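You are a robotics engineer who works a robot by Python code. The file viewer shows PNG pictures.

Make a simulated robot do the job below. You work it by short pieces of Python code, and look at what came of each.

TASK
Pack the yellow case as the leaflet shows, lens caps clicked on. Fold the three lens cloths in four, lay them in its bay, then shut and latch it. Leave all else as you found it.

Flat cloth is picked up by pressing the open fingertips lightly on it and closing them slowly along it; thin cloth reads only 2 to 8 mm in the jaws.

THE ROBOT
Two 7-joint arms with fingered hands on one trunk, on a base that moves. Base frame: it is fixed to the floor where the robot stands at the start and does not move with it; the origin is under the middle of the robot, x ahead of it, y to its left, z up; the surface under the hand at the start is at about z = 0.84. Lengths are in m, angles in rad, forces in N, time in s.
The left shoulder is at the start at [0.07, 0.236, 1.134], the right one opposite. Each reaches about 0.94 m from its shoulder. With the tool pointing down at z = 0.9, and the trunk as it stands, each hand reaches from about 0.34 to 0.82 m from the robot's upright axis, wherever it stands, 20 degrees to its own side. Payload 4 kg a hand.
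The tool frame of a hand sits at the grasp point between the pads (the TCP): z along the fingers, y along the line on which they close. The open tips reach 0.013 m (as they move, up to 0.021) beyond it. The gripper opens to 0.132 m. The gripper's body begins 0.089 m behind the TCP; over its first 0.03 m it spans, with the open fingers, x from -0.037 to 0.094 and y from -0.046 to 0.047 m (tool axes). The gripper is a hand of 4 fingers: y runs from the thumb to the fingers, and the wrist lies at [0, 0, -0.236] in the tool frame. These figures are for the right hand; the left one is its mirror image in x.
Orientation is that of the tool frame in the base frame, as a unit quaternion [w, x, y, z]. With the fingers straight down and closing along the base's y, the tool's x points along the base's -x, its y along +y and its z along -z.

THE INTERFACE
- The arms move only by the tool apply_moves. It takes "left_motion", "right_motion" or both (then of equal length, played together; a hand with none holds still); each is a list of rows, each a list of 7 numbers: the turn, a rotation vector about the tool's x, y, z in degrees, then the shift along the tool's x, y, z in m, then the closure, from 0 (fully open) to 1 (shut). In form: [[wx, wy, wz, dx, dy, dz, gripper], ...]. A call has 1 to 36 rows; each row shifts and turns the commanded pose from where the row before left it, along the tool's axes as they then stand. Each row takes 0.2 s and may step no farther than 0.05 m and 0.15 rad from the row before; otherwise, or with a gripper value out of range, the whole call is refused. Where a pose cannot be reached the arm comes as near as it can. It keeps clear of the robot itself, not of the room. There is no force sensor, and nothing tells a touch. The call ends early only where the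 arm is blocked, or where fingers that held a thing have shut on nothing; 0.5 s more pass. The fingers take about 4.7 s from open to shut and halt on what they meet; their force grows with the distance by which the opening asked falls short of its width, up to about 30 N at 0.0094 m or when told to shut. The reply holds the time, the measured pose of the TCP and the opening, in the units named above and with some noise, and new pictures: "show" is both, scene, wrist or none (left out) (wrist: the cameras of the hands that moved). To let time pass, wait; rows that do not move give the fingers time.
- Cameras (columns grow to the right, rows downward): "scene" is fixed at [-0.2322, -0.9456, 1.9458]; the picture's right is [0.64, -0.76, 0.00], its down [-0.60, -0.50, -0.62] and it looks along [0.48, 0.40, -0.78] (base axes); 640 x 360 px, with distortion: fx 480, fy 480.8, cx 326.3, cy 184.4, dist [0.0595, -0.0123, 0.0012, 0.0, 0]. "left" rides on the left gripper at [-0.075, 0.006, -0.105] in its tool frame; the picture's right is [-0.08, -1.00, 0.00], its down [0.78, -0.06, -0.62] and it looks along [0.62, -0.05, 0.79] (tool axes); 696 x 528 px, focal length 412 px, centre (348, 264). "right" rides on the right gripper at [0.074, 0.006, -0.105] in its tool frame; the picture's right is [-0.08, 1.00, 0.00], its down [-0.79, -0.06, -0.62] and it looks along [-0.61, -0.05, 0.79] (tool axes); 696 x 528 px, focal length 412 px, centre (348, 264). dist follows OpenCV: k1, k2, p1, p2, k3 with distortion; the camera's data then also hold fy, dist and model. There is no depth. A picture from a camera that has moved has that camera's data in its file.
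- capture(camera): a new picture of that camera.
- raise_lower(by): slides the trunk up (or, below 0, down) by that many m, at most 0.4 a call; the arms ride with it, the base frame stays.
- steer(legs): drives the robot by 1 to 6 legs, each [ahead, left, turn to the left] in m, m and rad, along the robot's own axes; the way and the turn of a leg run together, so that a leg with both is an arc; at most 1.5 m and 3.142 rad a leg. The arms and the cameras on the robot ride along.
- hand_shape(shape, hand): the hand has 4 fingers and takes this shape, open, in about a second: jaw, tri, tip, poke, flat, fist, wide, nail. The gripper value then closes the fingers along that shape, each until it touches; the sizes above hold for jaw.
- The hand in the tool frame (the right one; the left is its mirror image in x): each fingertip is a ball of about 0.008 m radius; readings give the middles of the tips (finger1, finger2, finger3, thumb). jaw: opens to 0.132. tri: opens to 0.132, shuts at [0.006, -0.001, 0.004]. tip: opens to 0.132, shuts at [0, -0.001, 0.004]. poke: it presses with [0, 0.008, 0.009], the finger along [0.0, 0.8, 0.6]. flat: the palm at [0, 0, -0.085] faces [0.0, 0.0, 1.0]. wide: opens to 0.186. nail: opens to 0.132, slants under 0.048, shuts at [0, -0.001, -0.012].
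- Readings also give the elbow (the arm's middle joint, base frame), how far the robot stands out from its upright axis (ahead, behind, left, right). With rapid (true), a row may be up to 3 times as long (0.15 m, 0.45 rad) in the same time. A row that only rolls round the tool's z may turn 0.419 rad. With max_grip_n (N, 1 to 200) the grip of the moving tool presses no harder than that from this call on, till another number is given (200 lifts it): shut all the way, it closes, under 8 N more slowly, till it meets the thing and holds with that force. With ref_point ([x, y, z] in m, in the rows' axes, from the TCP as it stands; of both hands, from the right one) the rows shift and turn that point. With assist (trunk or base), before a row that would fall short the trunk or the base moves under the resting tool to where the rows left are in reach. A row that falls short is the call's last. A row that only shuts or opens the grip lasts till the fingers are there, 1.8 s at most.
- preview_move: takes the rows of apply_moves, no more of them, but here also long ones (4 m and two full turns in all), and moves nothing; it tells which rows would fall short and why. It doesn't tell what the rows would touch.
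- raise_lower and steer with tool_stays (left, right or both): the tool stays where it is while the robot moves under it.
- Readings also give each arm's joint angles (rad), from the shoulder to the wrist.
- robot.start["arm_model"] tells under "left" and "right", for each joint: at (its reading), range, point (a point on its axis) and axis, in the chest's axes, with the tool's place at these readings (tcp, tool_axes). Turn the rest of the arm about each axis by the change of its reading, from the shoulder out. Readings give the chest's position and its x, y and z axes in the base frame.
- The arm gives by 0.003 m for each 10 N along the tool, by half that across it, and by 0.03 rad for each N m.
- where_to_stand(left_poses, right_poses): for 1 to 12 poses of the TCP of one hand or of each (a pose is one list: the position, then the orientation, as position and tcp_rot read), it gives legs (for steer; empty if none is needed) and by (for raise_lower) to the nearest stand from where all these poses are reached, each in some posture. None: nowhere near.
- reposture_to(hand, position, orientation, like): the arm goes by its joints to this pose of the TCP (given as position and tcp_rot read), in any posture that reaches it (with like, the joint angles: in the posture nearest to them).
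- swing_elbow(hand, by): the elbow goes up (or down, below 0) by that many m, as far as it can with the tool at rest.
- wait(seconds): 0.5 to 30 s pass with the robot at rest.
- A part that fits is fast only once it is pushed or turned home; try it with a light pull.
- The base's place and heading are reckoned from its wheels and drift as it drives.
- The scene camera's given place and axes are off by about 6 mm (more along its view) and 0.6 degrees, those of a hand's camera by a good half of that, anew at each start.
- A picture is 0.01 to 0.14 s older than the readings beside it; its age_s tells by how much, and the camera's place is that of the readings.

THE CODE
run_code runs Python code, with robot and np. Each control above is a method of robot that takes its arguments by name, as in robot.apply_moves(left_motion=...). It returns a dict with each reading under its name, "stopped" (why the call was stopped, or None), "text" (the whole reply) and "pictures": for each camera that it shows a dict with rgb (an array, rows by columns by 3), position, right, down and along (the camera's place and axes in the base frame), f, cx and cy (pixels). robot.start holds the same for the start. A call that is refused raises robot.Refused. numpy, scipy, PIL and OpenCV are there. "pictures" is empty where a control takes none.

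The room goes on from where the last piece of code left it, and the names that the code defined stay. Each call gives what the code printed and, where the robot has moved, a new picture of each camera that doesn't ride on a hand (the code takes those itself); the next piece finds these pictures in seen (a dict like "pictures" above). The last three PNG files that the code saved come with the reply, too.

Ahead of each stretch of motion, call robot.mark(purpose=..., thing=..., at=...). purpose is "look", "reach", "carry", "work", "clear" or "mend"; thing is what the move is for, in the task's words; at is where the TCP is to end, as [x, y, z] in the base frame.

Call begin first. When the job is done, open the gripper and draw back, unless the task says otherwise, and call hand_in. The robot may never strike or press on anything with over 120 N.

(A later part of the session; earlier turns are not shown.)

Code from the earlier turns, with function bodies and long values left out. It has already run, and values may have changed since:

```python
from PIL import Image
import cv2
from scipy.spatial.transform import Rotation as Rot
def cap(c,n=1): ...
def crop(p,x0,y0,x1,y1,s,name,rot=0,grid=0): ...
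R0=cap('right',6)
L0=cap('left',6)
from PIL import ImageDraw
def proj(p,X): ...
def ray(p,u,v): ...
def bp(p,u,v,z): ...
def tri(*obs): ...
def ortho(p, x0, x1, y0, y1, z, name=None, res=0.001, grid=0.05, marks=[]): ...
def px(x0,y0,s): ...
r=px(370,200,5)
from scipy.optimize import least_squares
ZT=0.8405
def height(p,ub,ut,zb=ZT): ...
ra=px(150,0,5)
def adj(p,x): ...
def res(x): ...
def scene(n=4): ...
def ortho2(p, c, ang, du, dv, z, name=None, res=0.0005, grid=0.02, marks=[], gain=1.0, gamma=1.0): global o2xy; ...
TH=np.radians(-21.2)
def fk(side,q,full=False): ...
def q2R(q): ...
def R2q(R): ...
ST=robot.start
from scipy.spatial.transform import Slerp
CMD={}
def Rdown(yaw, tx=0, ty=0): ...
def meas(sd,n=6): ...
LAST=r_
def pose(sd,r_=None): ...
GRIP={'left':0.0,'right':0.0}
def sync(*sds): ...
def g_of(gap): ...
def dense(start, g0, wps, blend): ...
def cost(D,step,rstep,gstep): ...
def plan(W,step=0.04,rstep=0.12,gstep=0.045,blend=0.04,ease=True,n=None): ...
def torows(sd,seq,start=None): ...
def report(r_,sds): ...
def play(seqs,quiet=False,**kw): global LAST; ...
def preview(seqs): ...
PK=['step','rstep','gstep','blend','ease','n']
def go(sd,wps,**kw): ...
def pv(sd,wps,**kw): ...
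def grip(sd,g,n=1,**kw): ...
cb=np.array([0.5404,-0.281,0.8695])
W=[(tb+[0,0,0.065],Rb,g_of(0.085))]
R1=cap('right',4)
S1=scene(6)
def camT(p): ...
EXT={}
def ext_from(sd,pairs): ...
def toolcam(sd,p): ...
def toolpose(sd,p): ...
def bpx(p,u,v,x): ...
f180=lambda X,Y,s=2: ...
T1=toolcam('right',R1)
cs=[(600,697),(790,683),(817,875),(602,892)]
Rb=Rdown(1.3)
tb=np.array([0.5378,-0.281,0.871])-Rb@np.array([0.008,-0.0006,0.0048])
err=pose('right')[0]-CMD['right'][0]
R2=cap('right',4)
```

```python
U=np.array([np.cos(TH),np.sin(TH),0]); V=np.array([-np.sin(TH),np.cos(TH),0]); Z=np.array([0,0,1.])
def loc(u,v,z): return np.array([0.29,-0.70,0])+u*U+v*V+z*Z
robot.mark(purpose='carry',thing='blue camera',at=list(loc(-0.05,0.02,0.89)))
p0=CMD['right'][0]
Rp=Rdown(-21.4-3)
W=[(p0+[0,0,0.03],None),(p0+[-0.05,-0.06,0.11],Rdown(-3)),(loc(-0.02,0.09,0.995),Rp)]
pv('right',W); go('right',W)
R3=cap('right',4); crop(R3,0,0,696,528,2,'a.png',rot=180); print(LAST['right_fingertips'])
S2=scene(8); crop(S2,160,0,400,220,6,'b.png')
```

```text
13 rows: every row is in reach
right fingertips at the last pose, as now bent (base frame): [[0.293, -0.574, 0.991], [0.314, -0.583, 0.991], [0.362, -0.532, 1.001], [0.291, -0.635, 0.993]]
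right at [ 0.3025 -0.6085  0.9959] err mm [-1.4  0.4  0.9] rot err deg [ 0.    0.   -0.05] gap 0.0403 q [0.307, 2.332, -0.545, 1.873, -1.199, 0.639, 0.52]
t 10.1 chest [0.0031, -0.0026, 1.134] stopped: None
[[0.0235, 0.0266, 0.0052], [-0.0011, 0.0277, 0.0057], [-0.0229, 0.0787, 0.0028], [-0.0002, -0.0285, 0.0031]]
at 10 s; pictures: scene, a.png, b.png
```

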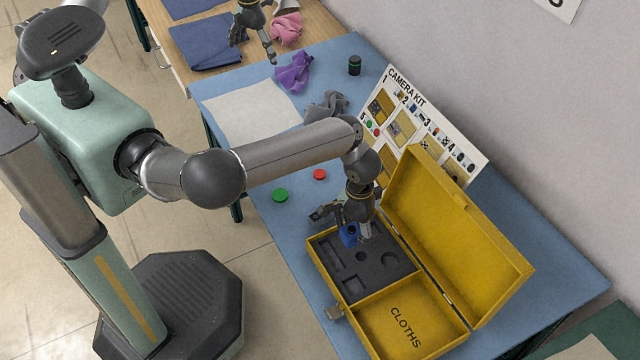

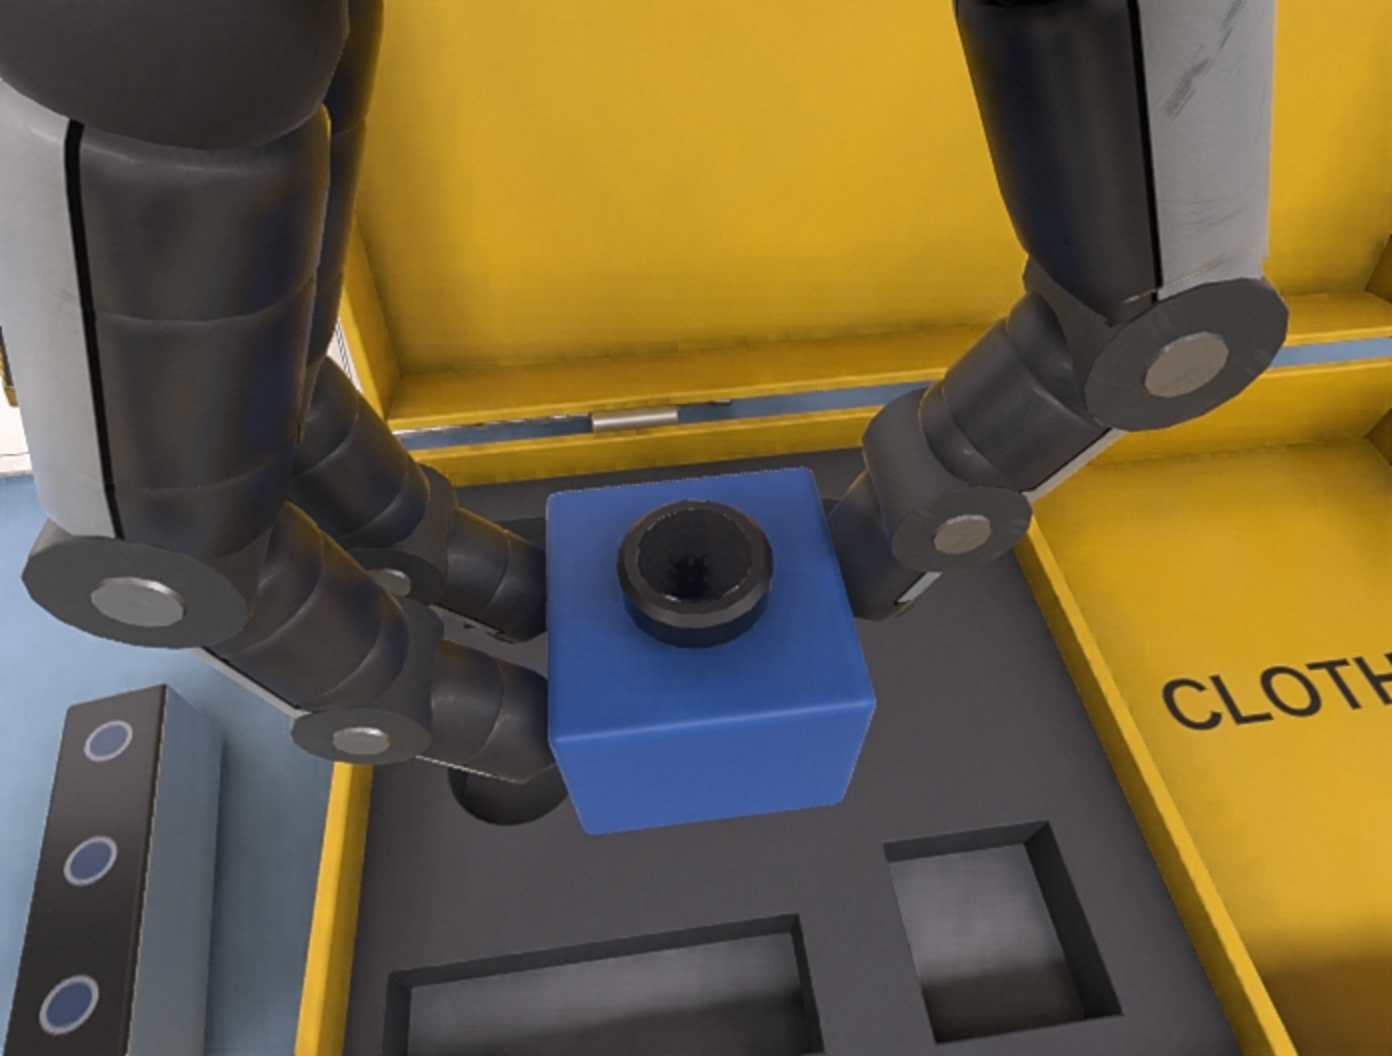

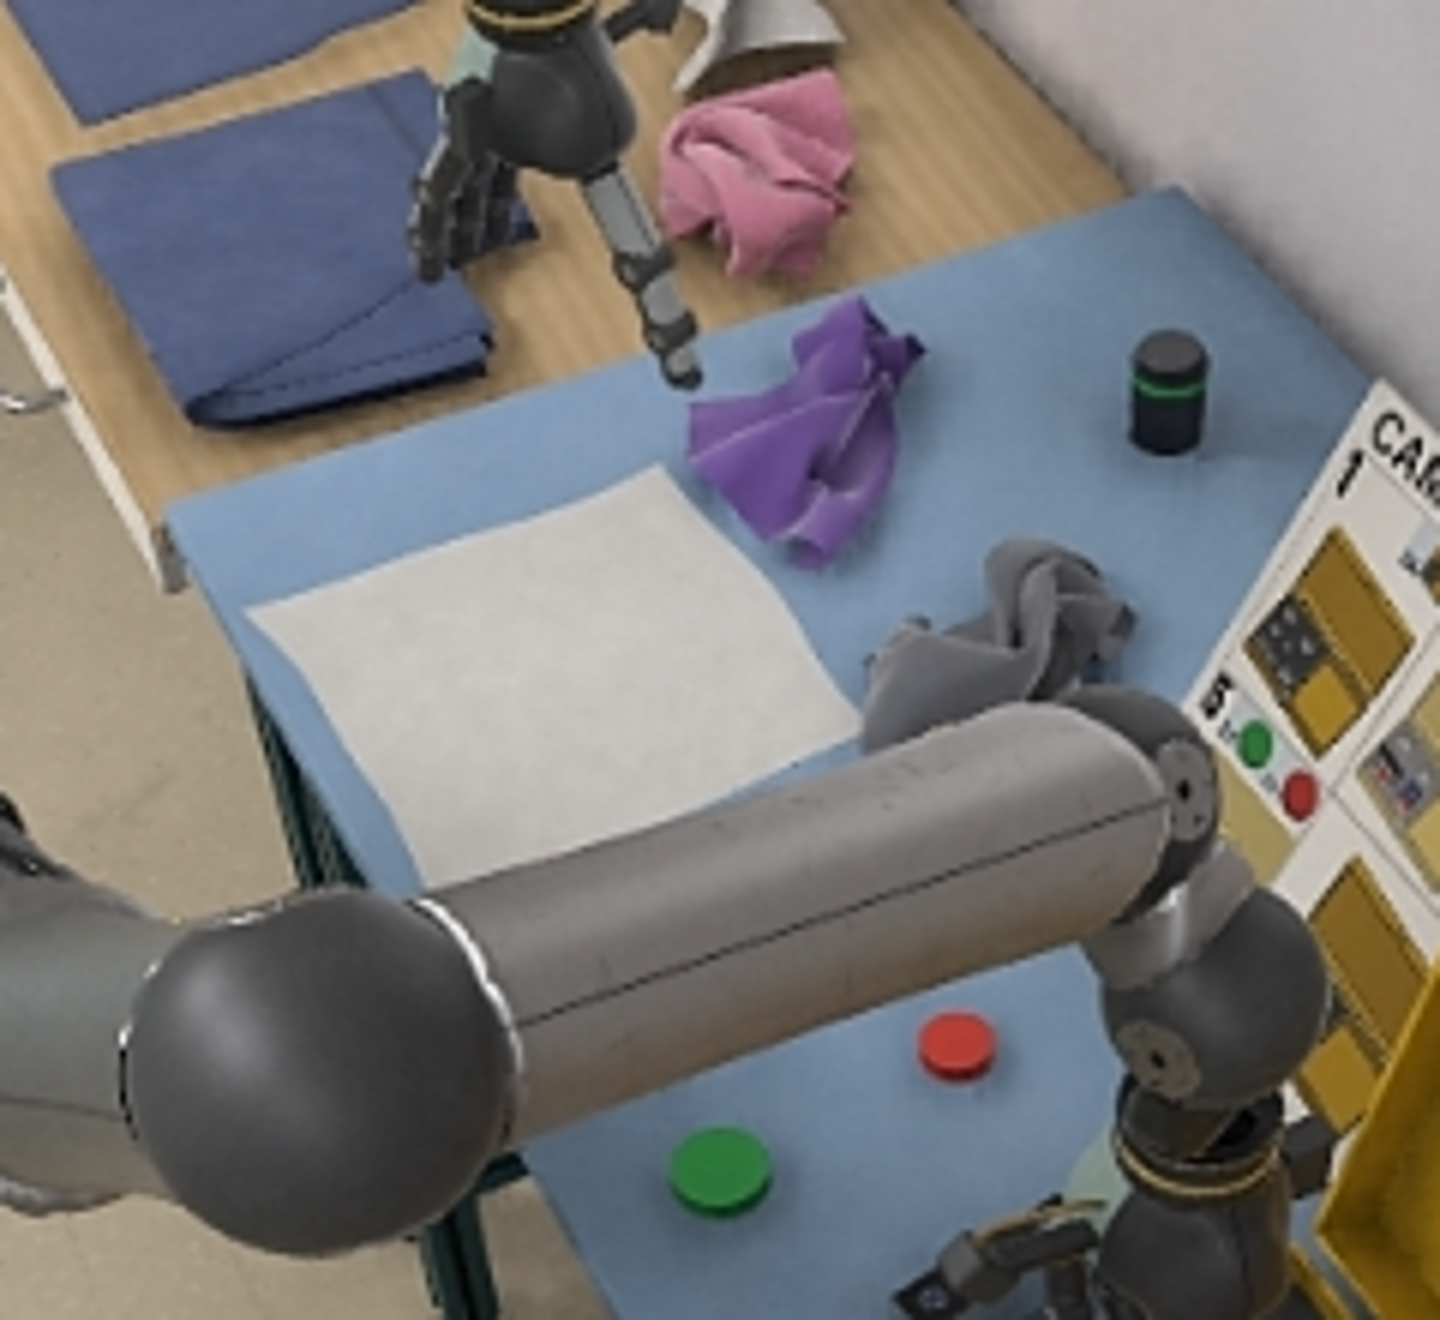

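```python
from scipy.ndimage import map_coordinates, gaussian_filter
def samp(img,uv): return np.stack([map_coordinates(img[...,k],[uv[...,1],uv[...,0]],order=1,mode='nearest') for k in range(3)],-1)
def edgefit(views,x0,prior=None,rad=(5,3,2),thr=1.5,verbose=True):
    # views: list of (pic, fn) ; fn(x)-> (N,2,3) point pairs: a point and a second one close along the edge
    x=np.array(x0,float); imgs=[gaussian_filter(p['rgb'].astype(float),(0.6,0.6,0)) for p,_ in views]
    for r_ in rad:
        T=[]
        for (p,fn),img in zip(views,imgs):
            uv=proj(p,fn(x)); t=uv[:,1]-uv[:,0]; t/=np.linalg.norm(t,axis=1)[:,None]; n=np.stack([-t[:,1],t[:,0]],1)
            o=np.arange(-r_,r_+.01,0.1); g=0
            for k in (-1.5,0,1.5):
                c=uv[:,0,None]+o[None,:,None]*n[:,None]+k*t[:,None]
                g=g+samp(img,c+0.6*n[:,None])-samp(img,c-0.6*n[:,None])
            g=np.linalg.norm(g,axis=-1)/3; j=g.argmax(1); ok=(g.max(1)>thr)&(j>0)&(j<len(o)-1)&(uv[:,0].min(1)>2)&(uv[:,0,0]<img.shape[1]-3)&(uv[:,0,1]<img.shape[0]-3)
            T.append((uv[:,0]+o[j][:,None]*n,n,ok))
        def f(x):
            e=[((proj(p,fn(x)[:,0])-q)*n).sum(1)[ok] for (p,fn),(q,n,ok) in zip(views,T)]
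            if prior is not None: e.append((x-np.array(x0))/np.array(prior))
            return np.concatenate(e)
        o_=least_squares(f,x,loss='soft_l1',f_scale=0.5,x_scale='jac'); x=o_.x
    if verbose: print('fit',x,'rms',round(float(np.sqrt(np.mean(o_.fun**2))),2),'n',[int(t[2].sum()) for t in T])
    return x
def seg(A,B,n=12,a=0.12,b=0.88):
    A=np.array(A,float);B=np.array(B,float); t=np.linspace(a,b,n)[:,None]; P_=A+(B-A)*t
    return np.stack([P_,P_+(B-A)*0.01],1)
def arc(c,r_,a0,a1,n=20,R=np.eye(3)):
    t=np.radians(np.linspace(a0,a1,n)); f=lambda t:np.array(c)+r_*np.stack([np.cos(t),np.sin(t),0*t],1)@R.T
    return np.stack([f(t),f(t+0.01)],1)
def rect(cx,cy,z,yaw,a,b):
    # corners: near-left, far-left, far-right, near-right (a = size ahead, b = size across), yaw in deg
    y=np.radians(yaw); u=np.array([np.cos(y),np.sin(y),0]); v=np.array([-np.sin(y),np.cos(y),0]); c=np.array([cx,cy,z])
    return np.array([c-u*a/2+v*b/2,c+u*a/2+v*b/2,c+u*a/2-v*b/2,c-u*a/2-v*b/2])
def overlay(p,items,name,box=None,s=2,rot=180,gamma=1.0):
    x0,y0,x1,y1=box or (0,0,p['rgb'].shape[1],p['rgb'].shape[0])
    a=(255*(p['rgb'][y0:y1,x0:x1]/255.)**gamma).astype(np.uint8)
    im=Image.fromarray(a).resize((int((x1-x0)*s),int((y1-y0)*s)),Image.BICUBIC); d=ImageDraw.Draw(im)
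    cols=['red','cyan','magenta','lime','white','orange']
    for i,it in enumerate(items):
        it=np.array(it); it=it[:,0] if it.ndim==3 else it.reshape(-1,3)
        for u in (proj(p,it)-[x0,y0]+.5)*s: d.ellipse([u[0]-1.5,u[1]-1.5,u[0]+1.5,u[1]+1.5],fill=cols[i%6])
    im.rotate(rot,expand=True).save(name)
def loop(c,idx=(0,1,2,3),**k): return np.concatenate([seg(c[i],c[(i+1)%4],**k) for i in idx])
# pocket
for q in [(884,843),(1047,821),(1123,1013),(937,1043)]: print(bp(R3,*f180(*q),0.8765))
print('depth',height(R3,f180(1047,821),f180(1024,843),0.8765))
print('bar now',[bp(R3,*f180(*q),0.8775) for q in [(107,740),(90,860),(69,1005)]],[bp(R0,*ra(*q),0.8775) for q in [(335,974),(316,688),(295,342)]])
print('tri bar',[tri((R3,*f180(*q)),(R0,*ra(*w))) for q,w in zip([(107,740),(90,860),(69,1005)],[(335,974),(316,688),(295,342)])])
fp=lambda x:loop(rect(x[0],x[1],0.8765,x[2],x[3],x[4]))
c0=np.mean([bp(R3,*f180(*q),0.8765) for q in [(884,843),(1047,821),(1123,1013),(937,1043)]],0)
xp=edgefit([(R3,fp)],[c0[0],c0[1],-21.4,0.045,0.045])
# cube: in R1 (on the table) for its size, then in the hand
def cubeedges(x,dims,zb):
    t=rect(x[0],x[1],zb+dims[2],x[2],dims[0],dims[1]); b=t-[0,0,dims[2]]
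    return np.concatenate([loop(t,(0,2),a=.1,b=.9),seg(t[1],t[2],a=.05,b=.2,n=4),seg(t[1],t[2],a=.8,b=.95,n=4),seg(b[3],b[0]),seg(t[0],b[0],n=6),seg(t[3],b[3],n=6)])
xc=edgefit([(R1,lambda x:cubeedges(x,x[3:6],0.842))],[0.5378,-0.281,1.3,0.0425,0.0425,0.036],prior=[1,1,100,.002,.002,.002])
xc2=edgefit([(R2,lambda x:cubeedges(x,x[3:6],0.842))],[0.5378,-0.281,4,0.0425,0.0425,0.036],prior=[1,1,100,.002,.002,.002],rad=(8,5,3,2))
overlay(R3,[fp(xp)],'a.png',box=(100,0,400,200),s=4,gamma=0.7)
overlay(R2,[cubeedges(xc2,xc2[3:6],0.842)],'b.png',box=(230,90,460,320),s=4)
```

```text
[ 0.2725 -0.6504  0.8765]
[ 0.256  -0.6925  0.8765]
[ 0.2136 -0.6762  0.8765]
[ 0.23   -0.6338  0.8765]
depth (array([ 0.256 , -0.6925,  0.8765]), np.float64(-0.019255073162626812), array([-0.2094, -0.2111]))
bar now [array([ 0.4023, -0.4728,  0.8775]), array([ 0.3684, -0.4658,  0.8775]), array([ 0.3347, -0.4586,  0.8775])] [array([ 0.4039, -0.4731,  0.8775]), array([ 0.3702, -0.4657,  0.8775]), array([ 0.3368, -0.4582,  0.8775])]
tri bar [(array([ 0.4031, -0.4728,  0.8775]), [0.0006842224316364069, 0.0006842224316366367]), (array([ 0.3696, -0.4656,  0.877 ]), [0.0007831269025064834, 0.0007831269025065485]), (array([ 0.3361, -0.4582,  0.8765]), [0.0009090701019003809, 0.0009090701019003741])]
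fit [  0.2429  -0.6631 -21.1587   0.046    0.046 ] rms 0.16 n [48]
fit [ 0.5365 -0.2808  1.0773  0.0411  0.0425  0.0405] rms 0.38 n [56]
fit [ 0.5369 -0.2795  3.6468  0.0418  0.0429  0.0381] rms 0.35 n [53]
at 10 s; pictures: a.png, b.png
```

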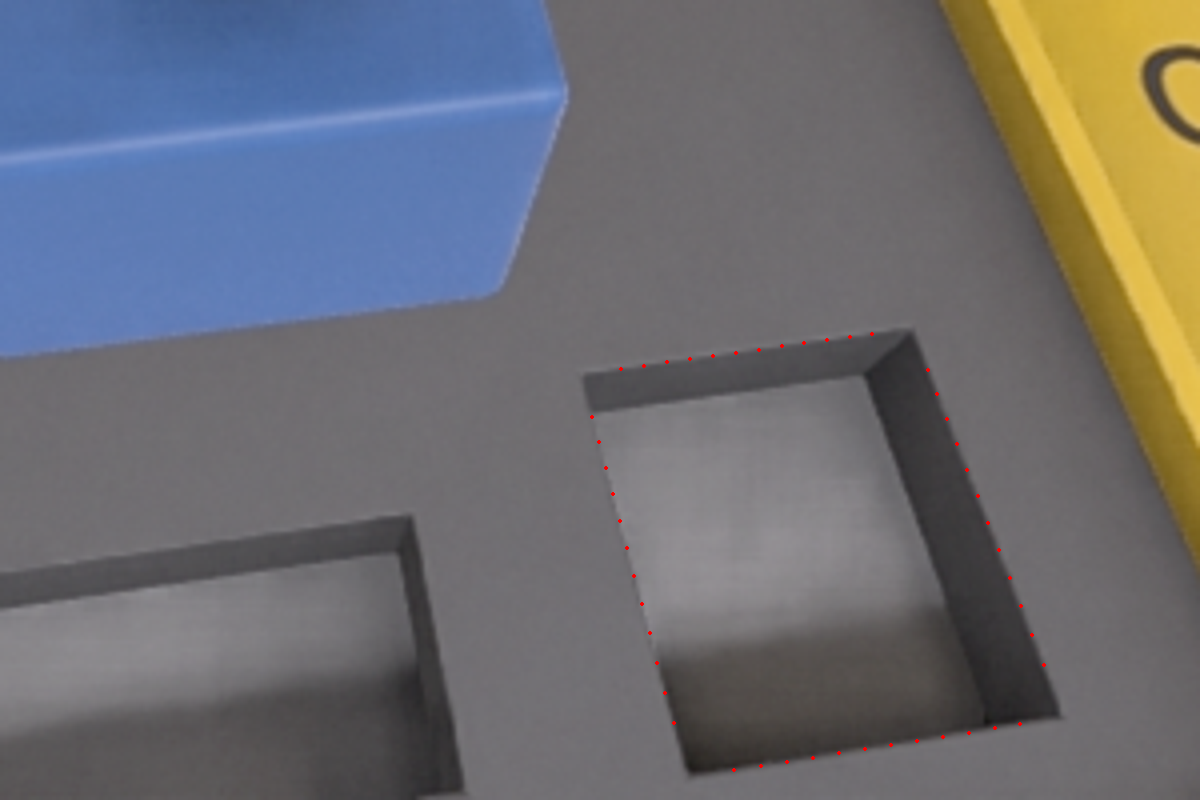

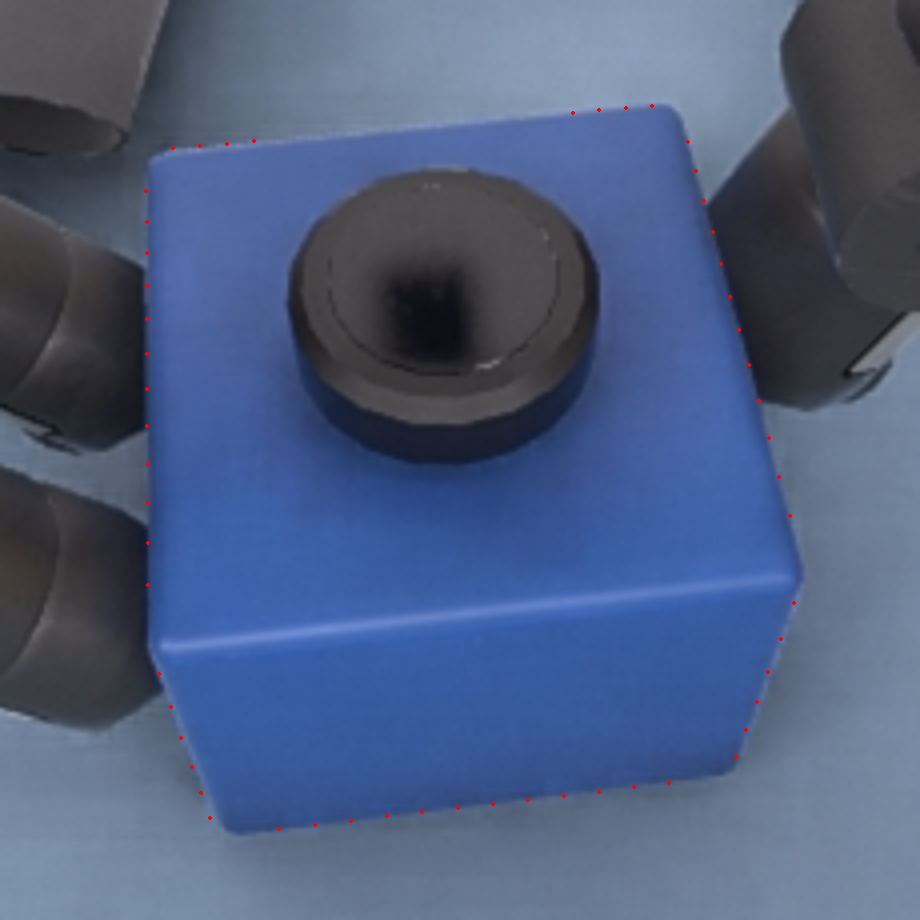

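```python
def Rz(a): return Rot.from_euler('z',a,degrees=True).as_matrix()
def inhand(sd,p,c,Ro):
    P_,R_=toolpose(sd,p); return R_.T@(np.array(c)-P_),R_.T@Ro
def tcp_for(H,c,Ro):
    R_=Ro@H[1].T; return np.array(c)-R_@H[0],R_
def err(sd): return pose(sd)[0]-CMD[sd][0]
H=inhand('right',R2,[0.5371,-0.2796,0.842],Rz(3.7)); print(H)
ZF=0.8765
pt,Rt=tcp_for(H,[xp[0],xp[1],ZF+0.008],Rz(xp[2])); print(pt)
e=err('right')
go('right',[(pt-e+[0.004,0.004,0.035],Rt),(pt-e,Rt)],step=0.03)
R4=cap('right',4)
P_,R_=toolpose('right',R4); cb_=P_+R_@H[0]; print('cube bottom',cb_,'yaw',Rot.from_matrix(R_@H[1]).as_euler('xyz',degrees=True))
overlay(R4,[fp(xp),loop(rect(cb_[0],cb_[1],ZF,xp[2],0.0435,0.0435))],'a.png',box=(200,60,500,330),s=4,gamma=0.7)
crop(R4,0,0,696,528,2,'b.png',rot=180); print(LAST['right_fingertips'])
```

```text
(array([ 0.0084, -0.0002,  0.0333]), array([[-0.9993,  0.0373,  0.0005],
       [ 0.0373,  0.9992,  0.0053],
       [-0.0003,  0.0054, -0.9999]]))
[ 0.2506 -0.6664  0.9178]
right at [ 0.2502 -0.6661  0.9174] err mm [-1.8  0.6  0.5] rot err deg [0.24 0.22 0.24] gap 0.0403 q [0.415, 2.251, -0.867, 1.817, -1.075, 0.511, 0.361]
t 11.6 chest [0.0028, -0.003, 1.134] stopped: None
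cube bottom [ 0.2426 -0.6633  0.8842] yaw [ -0.2092   0.1063 -21.3847]
[[0.0235, 0.0266, 0.0052], [-0.0011, 0.0277, 0.0057], [-0.0229, 0.0787, 0.0028], [-0.0002, -0.0285, 0.0031]]
at 12 s; pictures: scene, a.png, b.png
```

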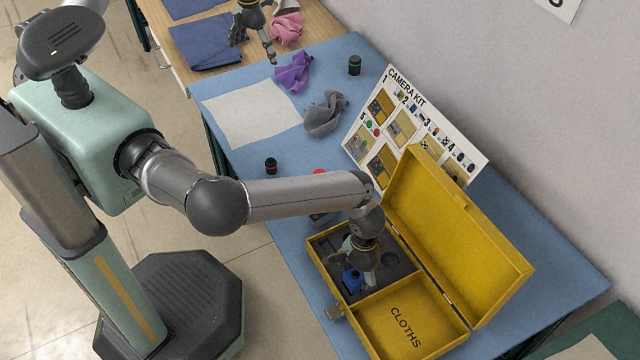

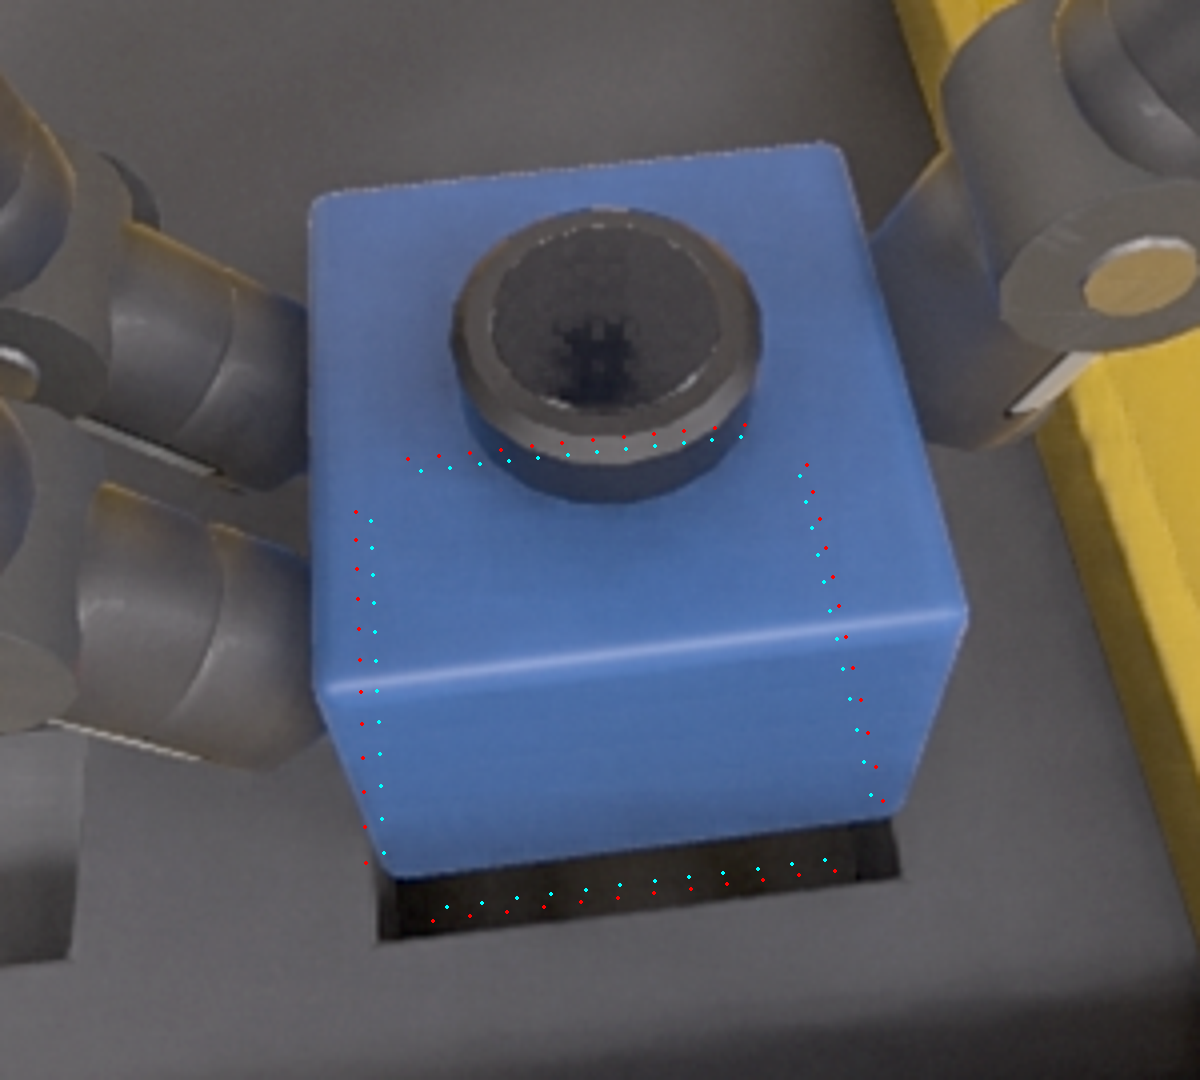

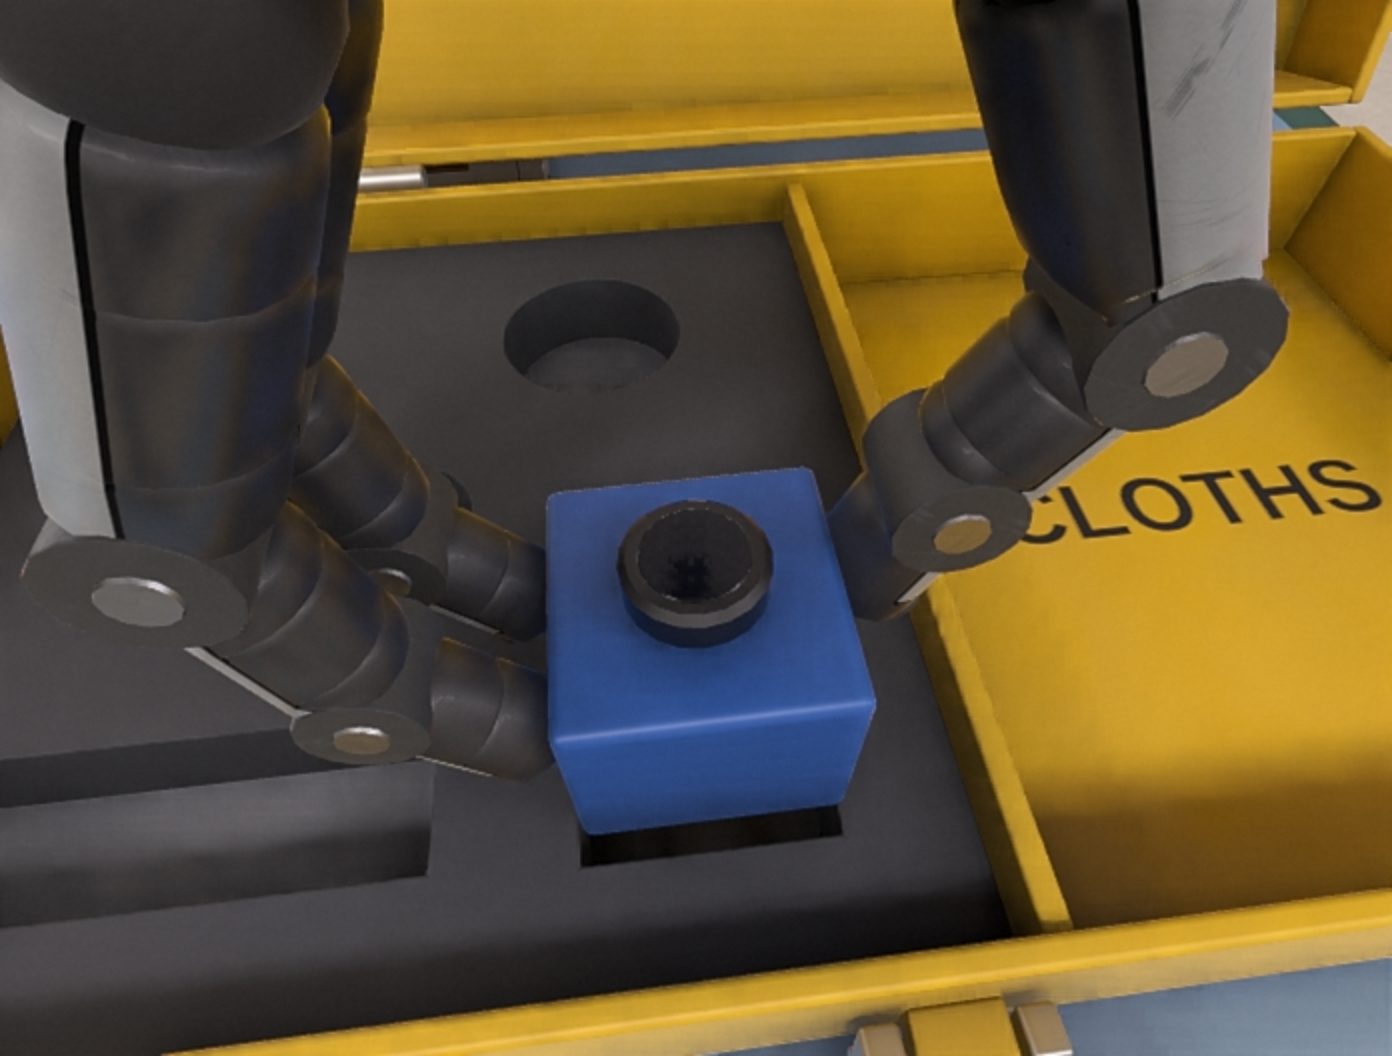

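```python
def rc(box,s): return lambda X,Y:(box[2]-X/s-.5,box[3]-Y/s-.5)
a4=rc((200,60,500,330),4); a3=rc((100,0,400,200),4)
print(tri((R4,*a4(377,942)),(R3,*a3(689,775))),tri((R4,*a4(902,878)),(R3,*a3(1061,717))))
for z in [0.8745,0.8765,0.8785]:
    A,B=bp(R4,*a4(377,942),z),bp(R4,*a4(902,878),z); A3,B3=bp(R3,*a3(689,775),z),bp(R3,*a3(1061,717),z)
    c=(A+B)/2+U*np.linalg.norm(A-B)/2
    print(z,np.linalg.norm(A-B),np.linalg.norm(A3-B3),'centre',c,'yaw',np.degrees(np.arctan2(-(A-B)[0],(A-B)[1])),'offset u,v mm',(c-cb_)@U*1e3,(c-cb_)@V*1e3)
print('divider',height(R4,f180(783,221),f180(787,184),0.8765))
print('bay',height(R4,f180(1357,132),f180(1283,250),0.8885))
def tl(p): p=np.array(p)-[0.29,-0.70,0]; return np.array([p@U,p@V,p[2]])
for q,z in [((787,184),.8875),((801,183),.8875),((1357,132),.8885),((1040,932),.8875),((1070,928),.8875),((1010,936),.8765)]: print(tl(bp(R4,*f180(*q),z)))
```

```text
(array([ 0.2296, -0.634 ,  0.8737]), [0.0004551269400398124, 0.0004551269400396338]) (array([ 0.2129, -0.6773,  0.8726]), [0.00031183575652043907, 0.00031183575652021236])
0.8745 0.04601235378431504 0.045787228762437626 centre [ 0.2421 -0.6634  0.8745] yaw -21.2899628316646 offset u,v mm -0.39270216904326566 -0.2516947557480549
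0.8765 0.04538930227741836 0.04538239031184133 centre [ 0.2414 -0.6629  0.8765] yaw -21.289962831664642 offset u,v mm -1.2850387817159614 -0.13953046367116687
0.8785 0.04476625077052178 0.044977551861245135 centre [ 0.2406 -0.6625  0.8785] yaw -21.289962831664628 offset u,v mm -2.177375394388605 -0.027366171594258793
divider (array([ 0.3784, -0.7667,  0.8765]), np.float64(0.012409115151393058), array([0.2987, 0.0276]))
bay (array([ 0.3182, -0.9487,  0.8885]), np.float64(-0.043614088498744506), array([0.4591, 0.2932]))
[ 0.1089 -0.031   0.8875]
[ 0.1089 -0.0353  0.8875]
[ 0.1163 -0.2217  0.8885]
[-0.1022 -0.0294  0.8875]
[-0.1022 -0.0341  0.8875]
[-0.1004 -0.0288  0.8765]
at 12 s; pictures: none, as the robot has not moved
```

```python
def shift(sd,d,R=None,g=None,**k): return go(sd,[(CMD[sd][0]+np.array(d),R,g)],**k)
def shiftimg(a,b,box):
    x0,y0,x1,y1=box; A=cv2.cvtColor(a['rgb'][y0:y1,x0:x1],cv2.COLOR_RGB2GRAY).astype(np.float32); B=cv2.cvtColor(b['rgb'][y0:y1,x0:x1],cv2.COLOR_RGB2GRAY).astype(np.float32)
    return np.round(cv2.phaseCorrelate(A,B,cv2.createHanningWindow(A.shape[::-1],cv2.CV_32F))[0],2)
p0=CMD['right'][0]; d=-0.0006*U-0.0002*V
go('right',[(p0+d-0.004*Z,Rz(0.2)@CMD['right'][1]),(p0+d-0.015*Z,None)],step=0.005,ease=False)
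R5=cap('right',3); print(shiftimg(R4,R5,(270,160,430,300)))
crop(R5,0,0,696,528,2,'b.png',rot=180); print(LAST['right_fingertips'])
```

```text
right at [ 0.2497 -0.6663  0.9026] err mm [-1.7  0.4  0.7] rot err deg [-0.16 -0.05 -0.14] gap 0.0403 q [0.426, 2.229, -0.901, 1.819, -1.049, 0.489, 0.356]
t 12.9 chest [0.0028, -0.0032, 1.134] stopped: None
[ 0.08 -0.02]
[[0.0235, 0.0266, 0.0052], [-0.0011, 0.0277, 0.0057], [-0.0229, 0.0787, 0.0028], [-0.0002, -0.0285, 0.0031]]
at 13 s; pictures: scene, b.png
```

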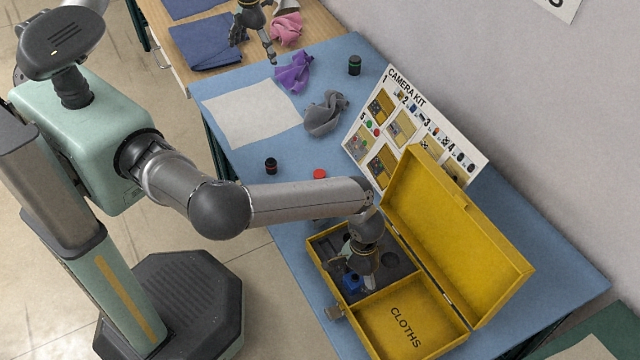

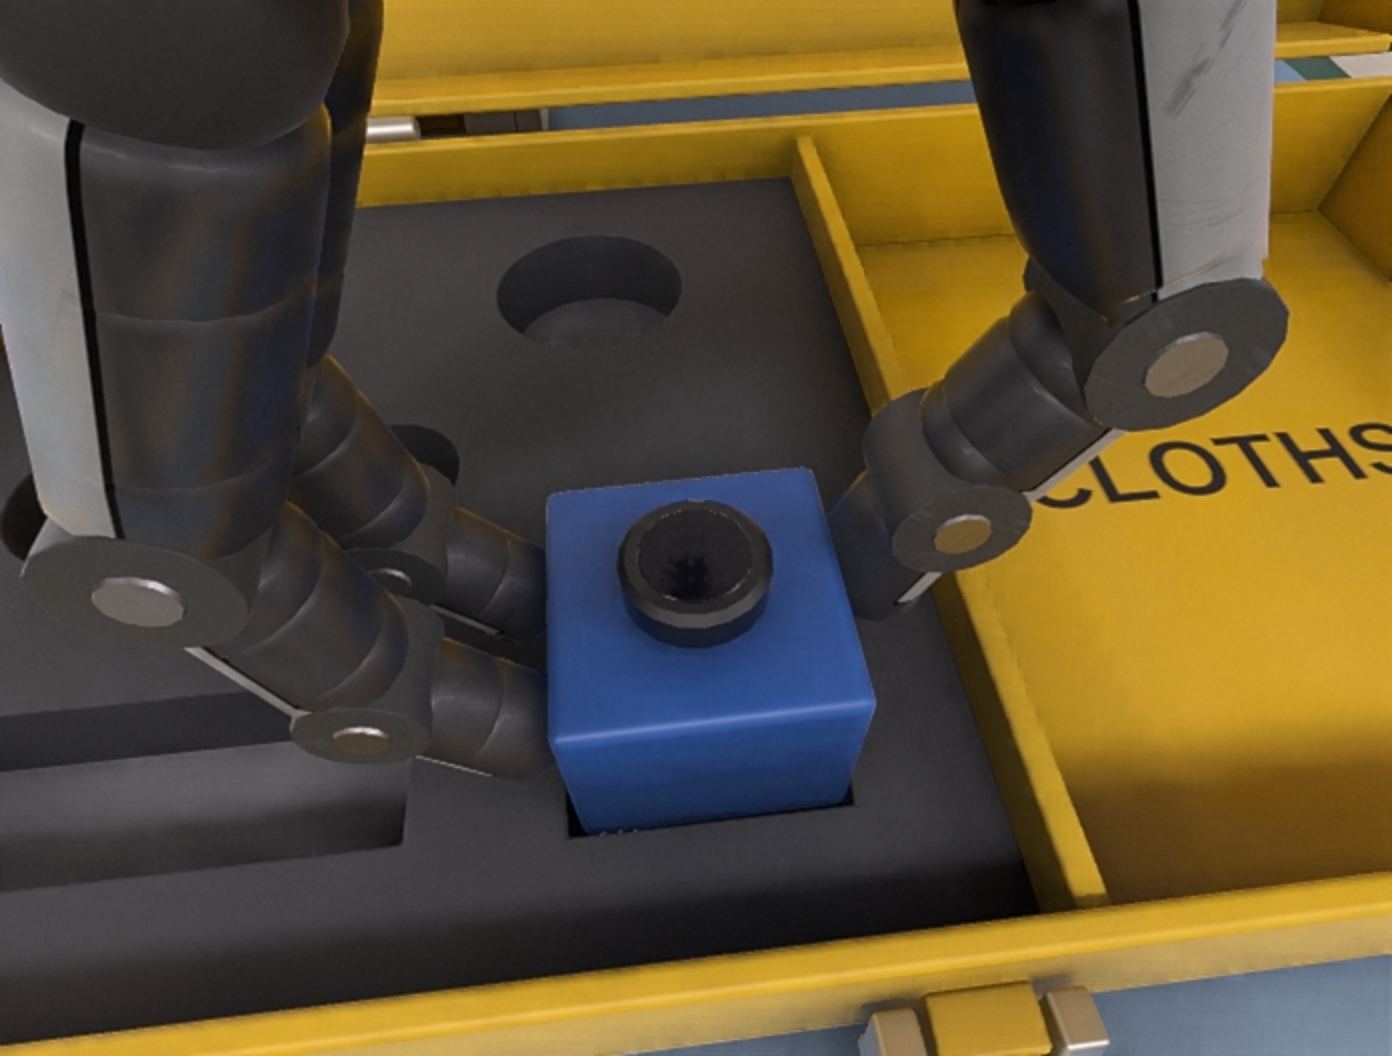

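```python
shift('right',[0,0,-0.0125],step=0.006,ease=False)
R6=cap('right',3); print(shiftimg(R4,R6,(270,160,430,300)))
crop(R6,0,0,696,528,2,'b.png',rot=180); print(LAST['right_fingertips'])
```

```text
right at [ 0.2499 -0.666   0.8904] err mm [-1.5  0.7  1. ] rot err deg [-0.16 -0.05 -0.14] gap 0.0403 q [0.428, 2.21, -0.918, 1.822, -1.033, 0.464, 0.363]
t 13.7 chest [0.0027, -0.003, 1.134] stopped: None
[-0.21 -0.21]
[[0.0235, 0.0266, 0.0052], [-0.0007, 0.027, 0.0052], [-0.0228, 0.0781, 0.0038], [-0.0002, -0.0285, 0.0031]]
at 14 s; pictures: scene, b.png
```

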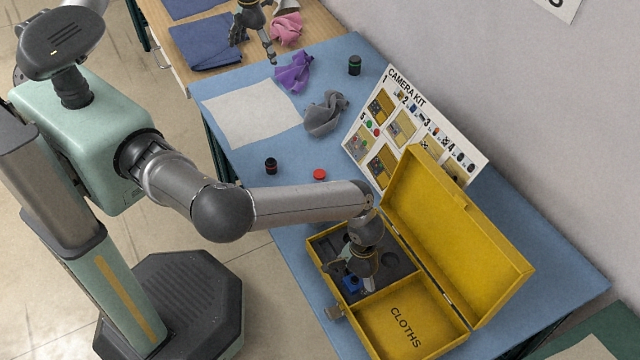

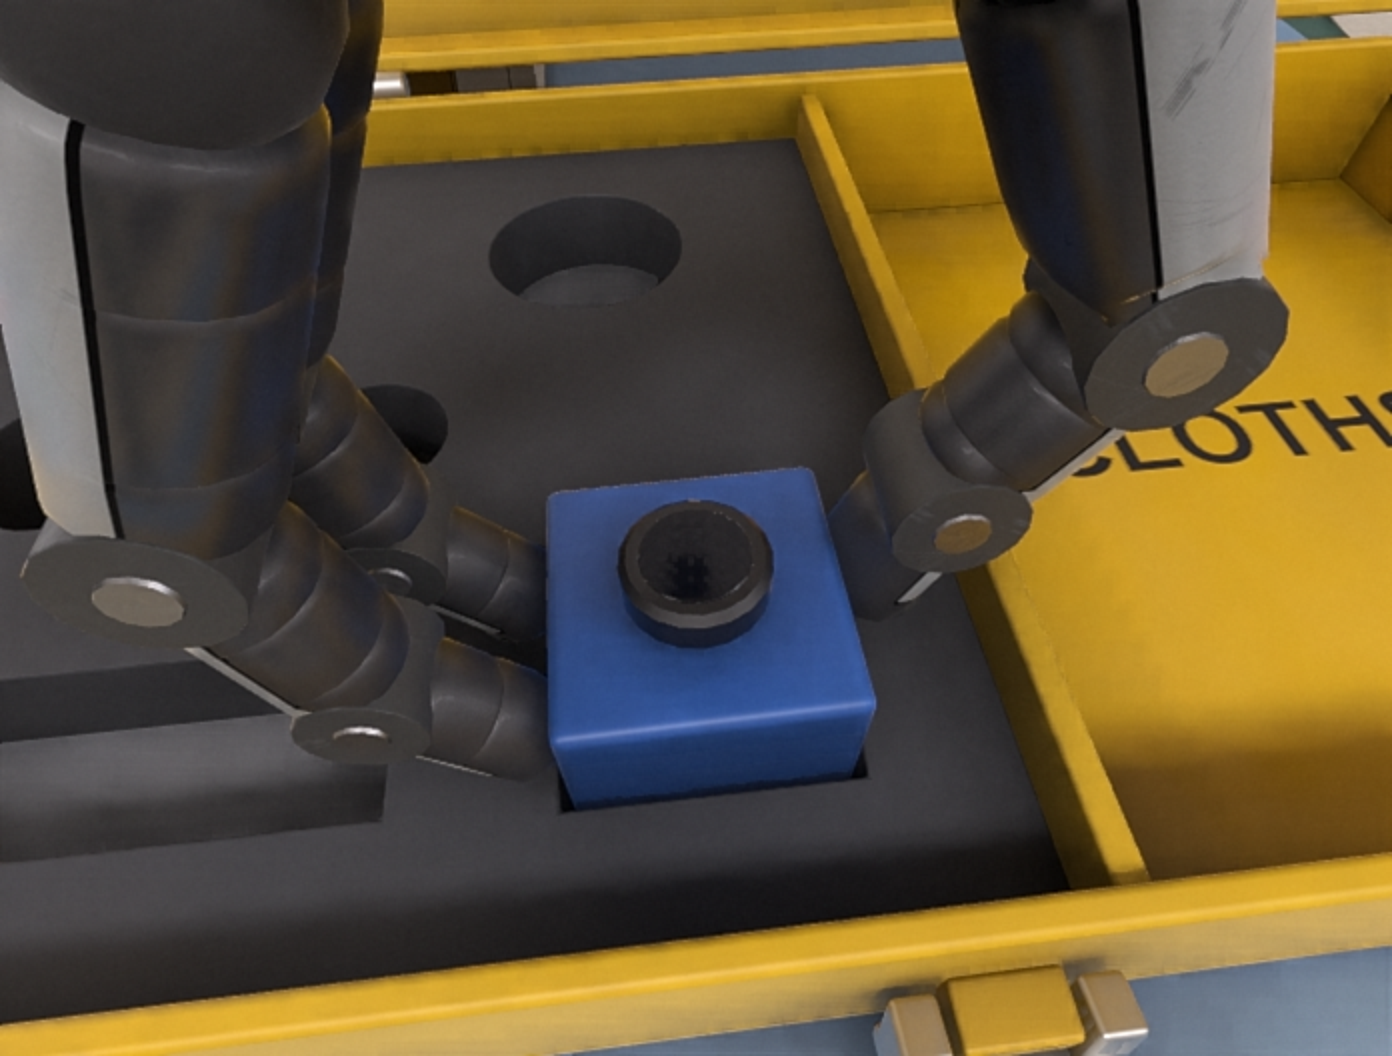

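```python
robot.mark(purpose='clear',thing='blue camera',at=list(CMD['right'][0]+[0,0,0.04]))
grip('right',g_of(0.053)); print(LAST['right_fingertips'])
R7=cap('right',3); print(shiftimg(R6,R7,(290,180,410,300)))
if LAST['right_finger_gap']>0.046:
    p0=CMD['right'][0]
    Rbar=Rdown(-12.7-2)
    tbar=np.array([0.3693,-0.4658,0.8765])
    robot.mark(purpose='reach',thing='stereo camera bar',at=list(tbar))
    go('right',[(p0+[0,0,0.03],None),(p0+[0.02,0.03,0.065],None,g_of(0.058)),(tbar+[0,0,0.065],Rbar,g_of(0.058))],blend=0.02)
    R8=cap('right',4); crop(R8,0,0,696,528,2,'a.png',rot=180); print(LAST['right_fingertips'])
    S3=scene(6); crop(S3,290,190,480,360,6,'b.png')
```

```text
right at [ 0.2506 -0.6655  0.8904] err mm [-0.8  1.2  1. ] rot err deg [-0.16 -0.05 -0.14] gap 0.0545 q [0.428, 2.21, -0.918, 1.82, -1.033, 0.466, 0.363]
t 15.2 chest [0.0026, -0.0024, 1.1341] stopped: None
[[0.0231, 0.0349, 0.0045], [-0.0003, 0.0337, 0.0055], [-0.0233, 0.1005, -0.0115], [-0.0003, -0.0386, 0.0034]]
[-1.56 -8.19]
right at [ 0.3677 -0.4647  0.9419] err mm [-1.6  1.1  0.4] rot err deg [ 0.34 -0.04  0.  ] gap 0.058 q [0.059, 2.196, -0.12, 2.161, -1.159, 0.476, 0.892]
t 17.3 chest [0.0033, -0.0021, 1.1335] stopped: None
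[[0.0227, 0.0369, 0.0047], [0.0001, 0.0355, 0.0051], [-0.0232, 0.1014, -0.0121], [0.0004, -0.0391, 0.0041]]
at 17 s; pictures: scene, a.png, b.png
```

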